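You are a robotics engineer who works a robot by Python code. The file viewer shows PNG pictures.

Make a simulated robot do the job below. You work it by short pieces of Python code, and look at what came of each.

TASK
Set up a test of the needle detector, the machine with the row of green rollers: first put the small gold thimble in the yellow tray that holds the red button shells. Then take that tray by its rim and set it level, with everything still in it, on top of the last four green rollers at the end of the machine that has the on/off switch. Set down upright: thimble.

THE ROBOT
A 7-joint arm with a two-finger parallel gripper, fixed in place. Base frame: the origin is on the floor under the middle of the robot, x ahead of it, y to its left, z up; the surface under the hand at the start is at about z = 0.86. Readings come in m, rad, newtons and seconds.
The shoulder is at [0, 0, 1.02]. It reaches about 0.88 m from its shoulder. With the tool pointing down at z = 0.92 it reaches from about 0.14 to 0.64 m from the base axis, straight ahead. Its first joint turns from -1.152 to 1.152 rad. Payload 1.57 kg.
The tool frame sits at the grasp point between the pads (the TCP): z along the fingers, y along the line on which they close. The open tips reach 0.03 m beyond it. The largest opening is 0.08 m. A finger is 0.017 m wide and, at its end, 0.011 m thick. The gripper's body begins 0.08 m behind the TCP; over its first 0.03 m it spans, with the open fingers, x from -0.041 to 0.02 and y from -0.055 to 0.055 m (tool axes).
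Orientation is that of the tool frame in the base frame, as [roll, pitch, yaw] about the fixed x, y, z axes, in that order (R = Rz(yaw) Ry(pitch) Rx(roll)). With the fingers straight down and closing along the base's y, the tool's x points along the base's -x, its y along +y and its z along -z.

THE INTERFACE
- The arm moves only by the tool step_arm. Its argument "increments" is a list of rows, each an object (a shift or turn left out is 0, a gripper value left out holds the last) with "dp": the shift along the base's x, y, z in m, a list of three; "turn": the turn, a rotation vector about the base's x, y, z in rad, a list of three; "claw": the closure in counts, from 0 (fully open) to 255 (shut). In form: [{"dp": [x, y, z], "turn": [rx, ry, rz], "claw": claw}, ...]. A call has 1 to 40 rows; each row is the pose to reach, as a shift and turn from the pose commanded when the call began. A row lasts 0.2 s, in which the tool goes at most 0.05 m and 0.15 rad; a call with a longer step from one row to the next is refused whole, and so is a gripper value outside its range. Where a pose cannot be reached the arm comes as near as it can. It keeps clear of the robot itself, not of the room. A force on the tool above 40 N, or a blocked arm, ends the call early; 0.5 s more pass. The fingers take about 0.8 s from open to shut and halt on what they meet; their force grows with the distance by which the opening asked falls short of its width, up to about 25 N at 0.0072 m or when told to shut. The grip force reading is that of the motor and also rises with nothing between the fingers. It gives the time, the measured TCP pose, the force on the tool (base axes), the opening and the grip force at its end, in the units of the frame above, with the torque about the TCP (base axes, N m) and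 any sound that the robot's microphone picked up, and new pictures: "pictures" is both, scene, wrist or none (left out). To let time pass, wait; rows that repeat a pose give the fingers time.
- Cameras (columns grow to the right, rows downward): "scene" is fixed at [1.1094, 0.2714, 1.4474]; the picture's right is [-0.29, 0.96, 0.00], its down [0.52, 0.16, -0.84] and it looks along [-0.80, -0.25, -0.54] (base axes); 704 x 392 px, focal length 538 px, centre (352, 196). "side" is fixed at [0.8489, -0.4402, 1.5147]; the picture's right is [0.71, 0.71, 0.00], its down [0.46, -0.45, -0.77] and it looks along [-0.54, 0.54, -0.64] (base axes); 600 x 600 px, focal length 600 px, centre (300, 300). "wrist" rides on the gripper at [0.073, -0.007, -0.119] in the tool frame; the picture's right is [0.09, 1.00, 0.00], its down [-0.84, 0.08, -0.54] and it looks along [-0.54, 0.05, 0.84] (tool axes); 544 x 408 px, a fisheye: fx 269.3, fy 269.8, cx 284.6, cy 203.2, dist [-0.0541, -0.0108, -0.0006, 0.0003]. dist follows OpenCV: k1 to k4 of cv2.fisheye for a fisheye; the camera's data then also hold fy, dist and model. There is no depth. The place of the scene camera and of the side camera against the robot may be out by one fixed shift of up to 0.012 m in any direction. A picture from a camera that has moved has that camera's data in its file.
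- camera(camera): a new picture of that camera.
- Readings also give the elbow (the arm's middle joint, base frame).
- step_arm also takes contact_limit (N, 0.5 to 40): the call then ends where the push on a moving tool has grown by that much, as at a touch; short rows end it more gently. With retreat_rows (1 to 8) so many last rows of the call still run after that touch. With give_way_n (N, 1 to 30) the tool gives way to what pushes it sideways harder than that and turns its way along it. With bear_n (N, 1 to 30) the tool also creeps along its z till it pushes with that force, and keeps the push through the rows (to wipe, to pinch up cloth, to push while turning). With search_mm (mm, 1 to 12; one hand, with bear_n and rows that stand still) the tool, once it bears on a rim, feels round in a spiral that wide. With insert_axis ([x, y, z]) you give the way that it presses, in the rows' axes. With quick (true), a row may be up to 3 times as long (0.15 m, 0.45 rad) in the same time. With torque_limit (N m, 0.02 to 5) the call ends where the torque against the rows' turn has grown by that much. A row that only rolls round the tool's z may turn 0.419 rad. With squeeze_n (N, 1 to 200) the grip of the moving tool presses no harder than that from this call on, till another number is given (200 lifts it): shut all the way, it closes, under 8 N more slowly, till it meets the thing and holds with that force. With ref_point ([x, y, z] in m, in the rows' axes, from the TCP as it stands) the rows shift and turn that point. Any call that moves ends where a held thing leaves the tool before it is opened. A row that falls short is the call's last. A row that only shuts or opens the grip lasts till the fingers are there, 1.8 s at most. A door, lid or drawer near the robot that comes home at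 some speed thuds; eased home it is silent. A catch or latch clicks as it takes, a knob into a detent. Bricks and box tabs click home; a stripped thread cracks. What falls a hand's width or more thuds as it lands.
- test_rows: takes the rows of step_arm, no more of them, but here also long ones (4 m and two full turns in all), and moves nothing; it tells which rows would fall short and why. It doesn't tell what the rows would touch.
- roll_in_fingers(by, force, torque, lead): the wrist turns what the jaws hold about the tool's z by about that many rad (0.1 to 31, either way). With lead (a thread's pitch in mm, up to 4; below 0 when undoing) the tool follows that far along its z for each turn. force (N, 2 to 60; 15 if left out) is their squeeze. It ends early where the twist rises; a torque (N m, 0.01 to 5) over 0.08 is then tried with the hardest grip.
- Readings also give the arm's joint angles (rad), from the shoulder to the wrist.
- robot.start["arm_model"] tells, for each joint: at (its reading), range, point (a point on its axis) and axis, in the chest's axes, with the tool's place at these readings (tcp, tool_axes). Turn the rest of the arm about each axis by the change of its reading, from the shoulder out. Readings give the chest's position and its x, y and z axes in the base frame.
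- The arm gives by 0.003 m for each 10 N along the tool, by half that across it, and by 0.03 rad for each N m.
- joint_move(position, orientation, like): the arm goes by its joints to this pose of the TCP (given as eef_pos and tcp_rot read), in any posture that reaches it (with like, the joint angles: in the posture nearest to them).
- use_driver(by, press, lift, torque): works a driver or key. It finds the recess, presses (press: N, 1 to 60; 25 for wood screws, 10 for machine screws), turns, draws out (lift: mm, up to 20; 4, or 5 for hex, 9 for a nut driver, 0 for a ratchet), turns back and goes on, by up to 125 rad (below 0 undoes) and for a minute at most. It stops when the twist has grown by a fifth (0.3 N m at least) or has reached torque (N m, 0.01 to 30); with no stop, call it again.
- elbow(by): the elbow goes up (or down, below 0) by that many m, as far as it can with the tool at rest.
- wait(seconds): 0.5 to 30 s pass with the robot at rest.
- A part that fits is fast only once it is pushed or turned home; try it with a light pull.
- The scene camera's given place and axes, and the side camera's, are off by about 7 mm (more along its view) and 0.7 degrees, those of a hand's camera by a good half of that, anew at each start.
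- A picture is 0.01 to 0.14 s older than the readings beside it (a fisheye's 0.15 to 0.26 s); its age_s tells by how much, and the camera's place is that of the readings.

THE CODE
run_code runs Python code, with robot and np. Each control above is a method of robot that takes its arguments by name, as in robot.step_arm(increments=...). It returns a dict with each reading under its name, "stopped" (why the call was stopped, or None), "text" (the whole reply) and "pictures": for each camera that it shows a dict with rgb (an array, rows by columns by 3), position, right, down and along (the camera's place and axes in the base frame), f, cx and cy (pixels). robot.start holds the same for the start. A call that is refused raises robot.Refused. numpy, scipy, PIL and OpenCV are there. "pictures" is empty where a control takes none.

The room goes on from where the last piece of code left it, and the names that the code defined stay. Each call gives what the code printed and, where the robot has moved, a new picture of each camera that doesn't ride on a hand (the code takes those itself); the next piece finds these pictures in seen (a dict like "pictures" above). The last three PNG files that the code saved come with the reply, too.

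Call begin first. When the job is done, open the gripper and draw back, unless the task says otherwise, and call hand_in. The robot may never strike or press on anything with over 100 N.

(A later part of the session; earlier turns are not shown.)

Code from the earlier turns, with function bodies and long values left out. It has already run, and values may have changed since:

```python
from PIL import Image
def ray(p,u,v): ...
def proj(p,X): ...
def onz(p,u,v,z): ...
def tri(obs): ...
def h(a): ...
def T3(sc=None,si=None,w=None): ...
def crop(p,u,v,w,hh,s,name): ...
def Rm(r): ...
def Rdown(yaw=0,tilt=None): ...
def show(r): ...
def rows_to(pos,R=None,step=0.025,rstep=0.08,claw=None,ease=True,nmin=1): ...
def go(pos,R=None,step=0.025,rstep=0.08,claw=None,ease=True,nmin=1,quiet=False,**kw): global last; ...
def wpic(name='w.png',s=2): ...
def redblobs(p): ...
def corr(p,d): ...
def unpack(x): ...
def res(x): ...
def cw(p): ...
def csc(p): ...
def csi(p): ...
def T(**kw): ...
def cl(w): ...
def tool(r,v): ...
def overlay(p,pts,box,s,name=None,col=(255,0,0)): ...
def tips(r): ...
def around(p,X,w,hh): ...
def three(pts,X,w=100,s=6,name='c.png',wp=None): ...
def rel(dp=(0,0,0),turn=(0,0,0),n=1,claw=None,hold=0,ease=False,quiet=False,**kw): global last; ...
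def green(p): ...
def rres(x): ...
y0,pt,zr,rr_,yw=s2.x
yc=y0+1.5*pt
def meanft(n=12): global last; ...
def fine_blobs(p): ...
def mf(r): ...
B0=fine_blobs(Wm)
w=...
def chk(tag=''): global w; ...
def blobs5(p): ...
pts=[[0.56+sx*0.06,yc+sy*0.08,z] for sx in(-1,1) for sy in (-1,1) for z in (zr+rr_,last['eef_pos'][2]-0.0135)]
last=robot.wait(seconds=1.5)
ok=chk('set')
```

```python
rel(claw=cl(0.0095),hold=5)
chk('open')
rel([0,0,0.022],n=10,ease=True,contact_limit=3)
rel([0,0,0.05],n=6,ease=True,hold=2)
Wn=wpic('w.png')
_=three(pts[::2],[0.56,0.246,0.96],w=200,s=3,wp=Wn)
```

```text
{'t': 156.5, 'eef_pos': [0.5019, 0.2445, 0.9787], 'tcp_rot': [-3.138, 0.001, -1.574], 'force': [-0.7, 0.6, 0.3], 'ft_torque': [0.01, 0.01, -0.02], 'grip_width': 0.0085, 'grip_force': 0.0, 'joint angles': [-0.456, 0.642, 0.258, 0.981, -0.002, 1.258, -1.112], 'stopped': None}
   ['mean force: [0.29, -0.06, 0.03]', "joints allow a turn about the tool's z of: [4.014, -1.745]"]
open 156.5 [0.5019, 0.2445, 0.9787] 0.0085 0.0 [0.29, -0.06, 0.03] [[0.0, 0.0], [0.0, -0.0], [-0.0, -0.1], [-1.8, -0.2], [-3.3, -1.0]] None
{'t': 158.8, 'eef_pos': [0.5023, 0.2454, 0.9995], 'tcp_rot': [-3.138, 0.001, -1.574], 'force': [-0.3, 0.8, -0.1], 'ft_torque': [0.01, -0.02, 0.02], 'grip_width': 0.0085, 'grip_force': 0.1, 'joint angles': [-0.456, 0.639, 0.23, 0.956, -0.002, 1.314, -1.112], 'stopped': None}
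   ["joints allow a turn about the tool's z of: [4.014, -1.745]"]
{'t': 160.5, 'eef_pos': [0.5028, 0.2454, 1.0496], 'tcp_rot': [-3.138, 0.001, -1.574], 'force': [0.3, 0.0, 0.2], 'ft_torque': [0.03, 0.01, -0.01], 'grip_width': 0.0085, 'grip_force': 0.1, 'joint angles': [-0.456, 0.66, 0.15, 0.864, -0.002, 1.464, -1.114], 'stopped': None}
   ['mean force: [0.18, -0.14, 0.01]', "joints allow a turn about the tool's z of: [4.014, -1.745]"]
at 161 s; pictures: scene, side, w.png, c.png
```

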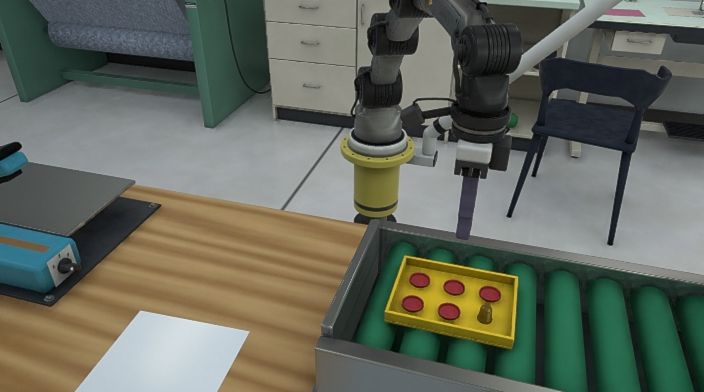

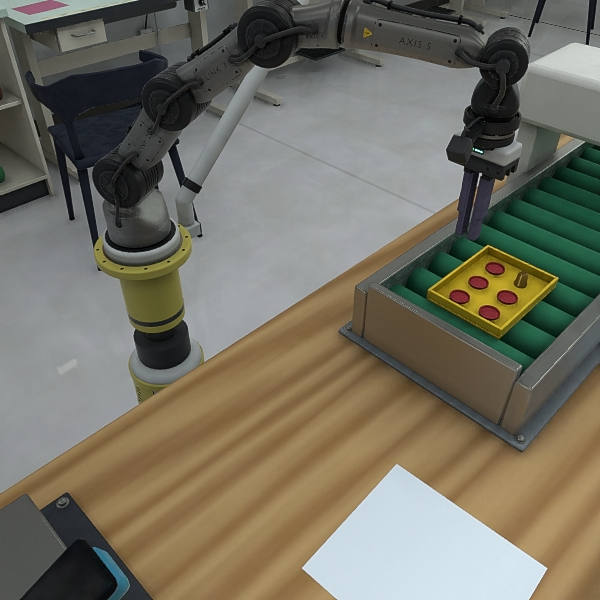

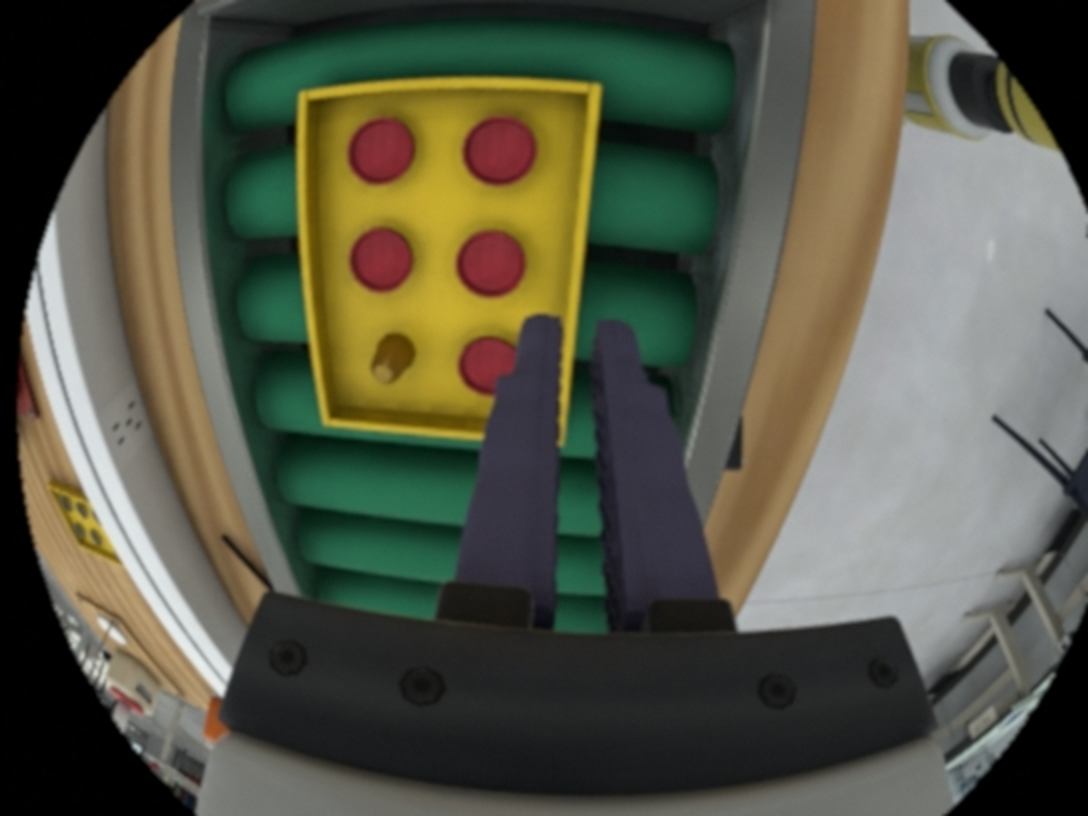

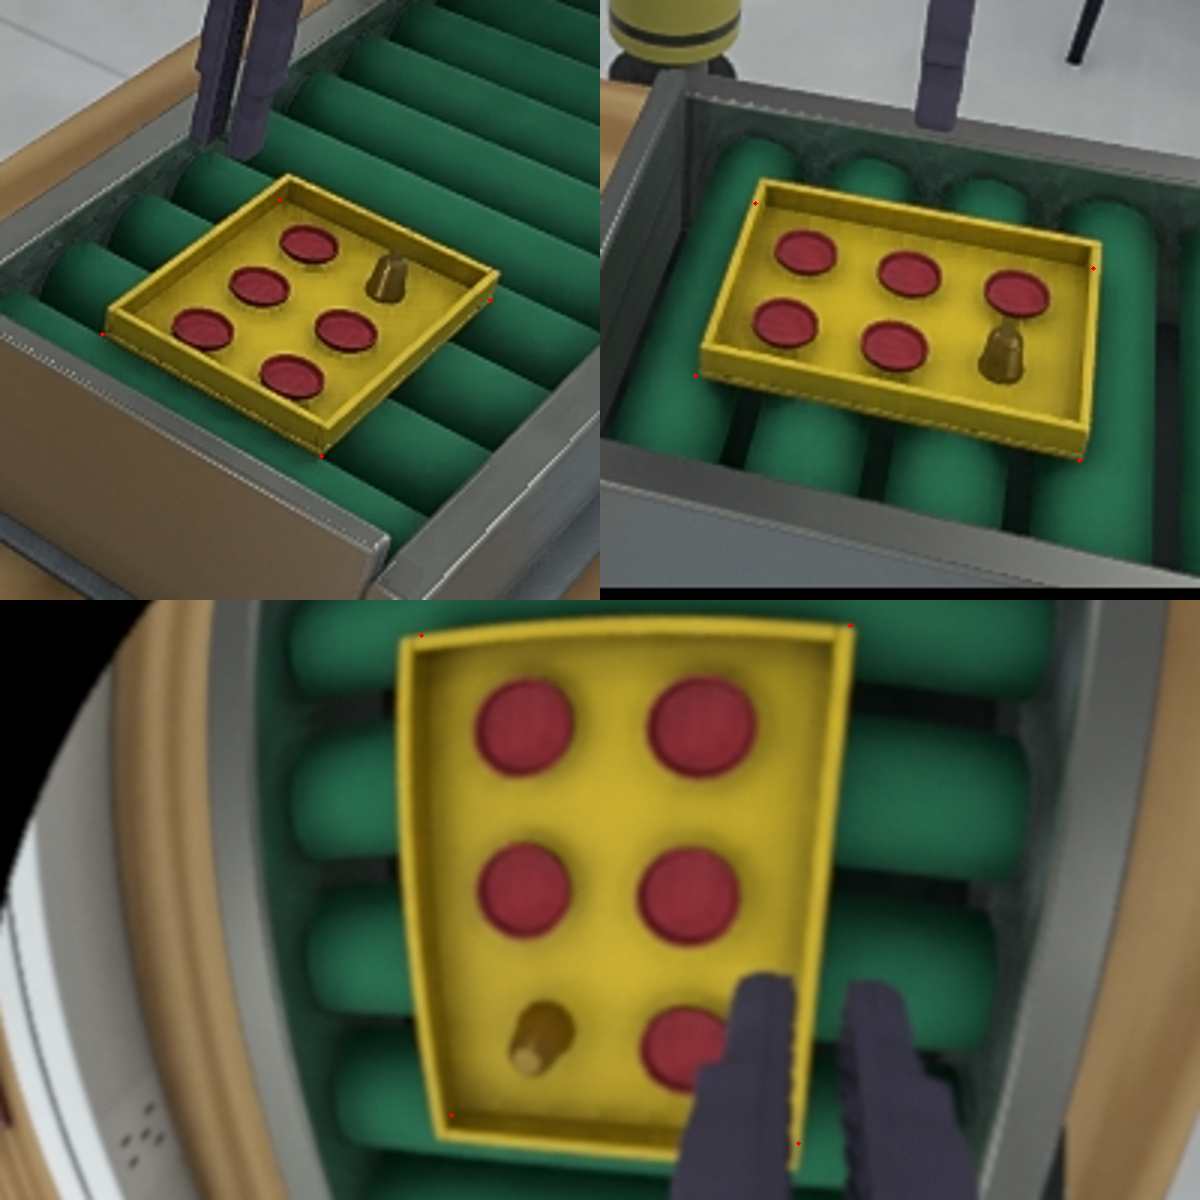

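```python
go([0.48,0.20,1.12],Rdown(np.pi/2),quiet=True)
go([0.42,0.0,1.14],Rdown(0),claw=0)
a=robot.camera(camera='scene')['pictures']['scene']
last=robot.wait(seconds=6)
si,sc,ww=three([],[0.56,0.246,0.96],w=200,s=3)
ba=[b[0].round(1).tolist() for b in redblobs(a) if b[0][1]>250];bb=[b[0].round(1).tolist() for b in redblobs(sc) if b[0][1]>250]
print(ba);print(bb)
bs=around(si,[0.56,0.246,0.96],200,200);bc=around(sc,[0.56,0.246,0.96],200,200)
for (u1,v1),(u2,v2) in [((107,309),(759,179)),((289,174),(1102,241)),((500,272),(1089,428)),((329,426),(701,346))]:
    print(tri([(si,bs[0]+(u1+.5)/3-.5,bs[1]+(v1+.5)/3-.5),(sc,bc[0]+(u2-600+.5)/3-.5,bc[1]+(v2+.5)/3-.5)]))
```

```text
{'t': 168.4, 'eef_pos': [0.42, 0.0012, 1.1401], 'tcp_rot': [-3.139, 0.003, -3.138], 'force': [1.0, -0.4, 0.3], 'ft_torque': [0.01, 0.03, 0.0], 'grip_width': 0.0799, 'grip_force': 0.2, 'joint angles': [0.0, 0.169, 0.22, 1.286, -0.002, 1.464, -0.003], 'stopped': None}
   ["joints allow a turn about the tool's z of: [2.967, -2.967]"]
[[419.1, 279.6], [453.7, 287.0], [489.6, 293.6], [411.9, 303.4], [448.6, 311.0]]
[[419.1, 279.6], [453.7, 287.0], [489.6, 293.6], [411.9, 303.4], [448.6, 311.1]]
(array([0.4997, 0.1673, 0.9654]), [[0.0, 0.0], [0.0, -0.1]])
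(array([0.501 , 0.3276, 0.9673]), [[-0.1, -0.3], [-0.1, 0.3]])
(array([0.6196, 0.3272, 0.9678]), [[-0.1, -0.3], [-0.2, 0.3]])
(array([0.619, 0.168, 0.967]), [[0.0, 0.0], [0.0, -0.1]])
at 174 s; pictures: scene, side, c.png
```

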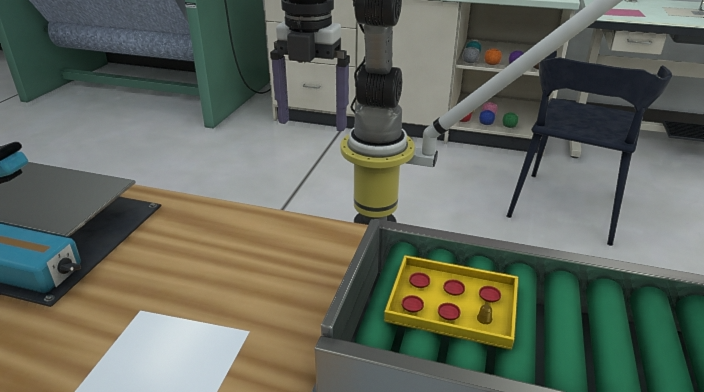

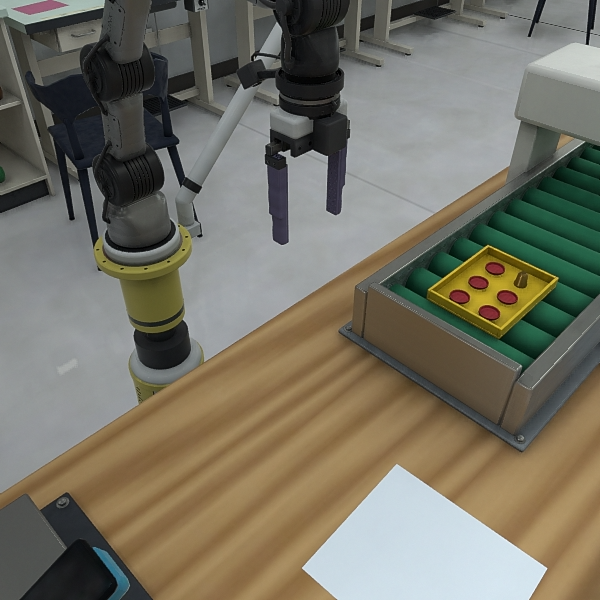

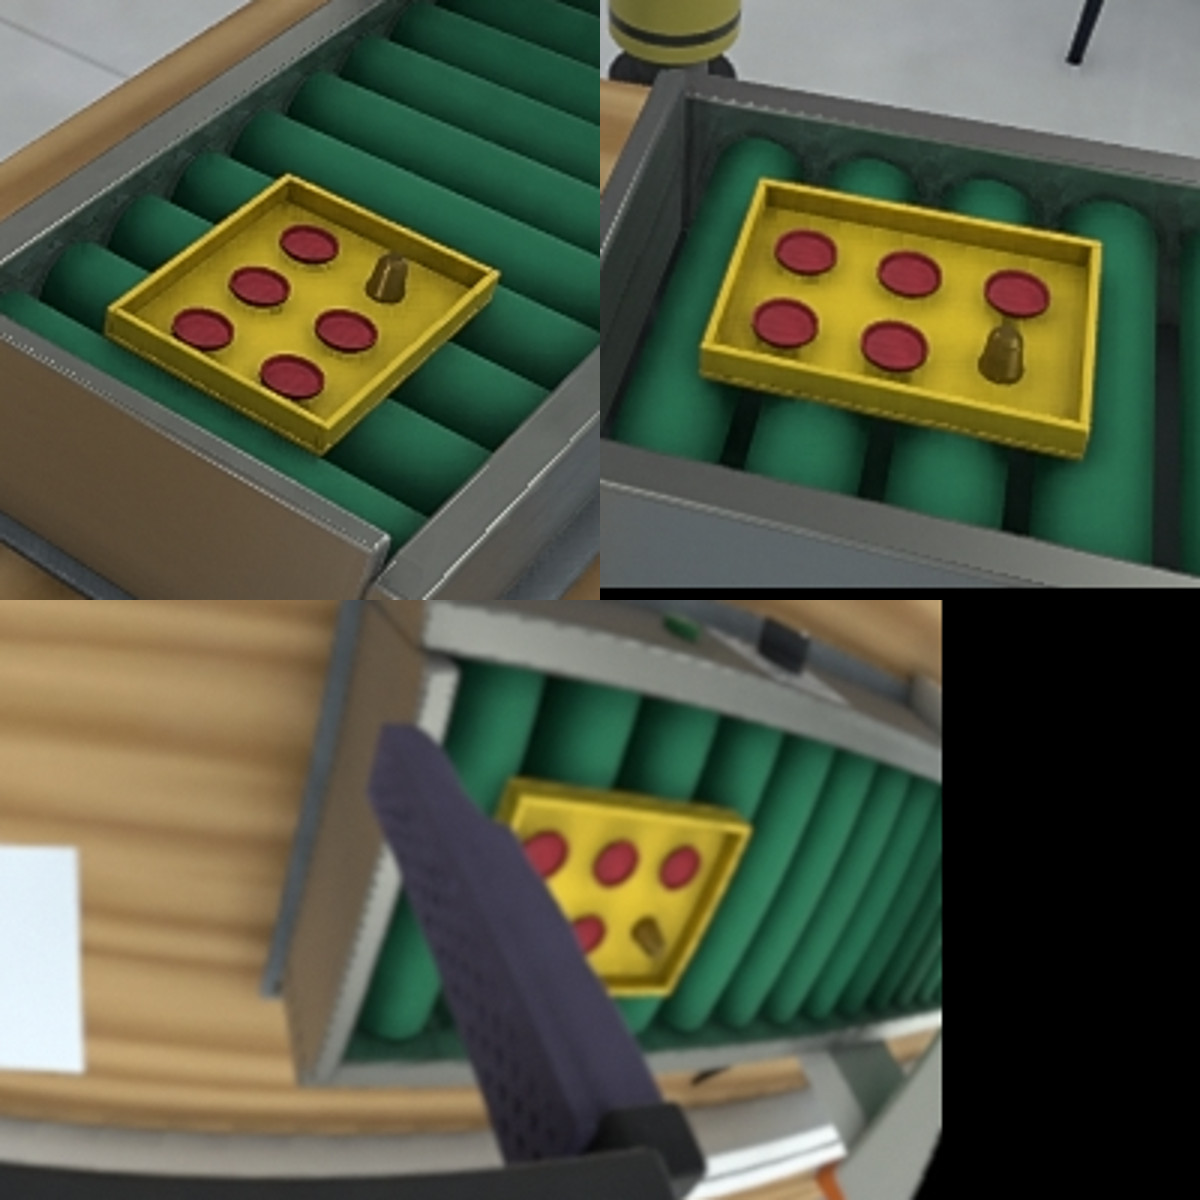

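Request:
hand_in()

```text
Handed in.
```

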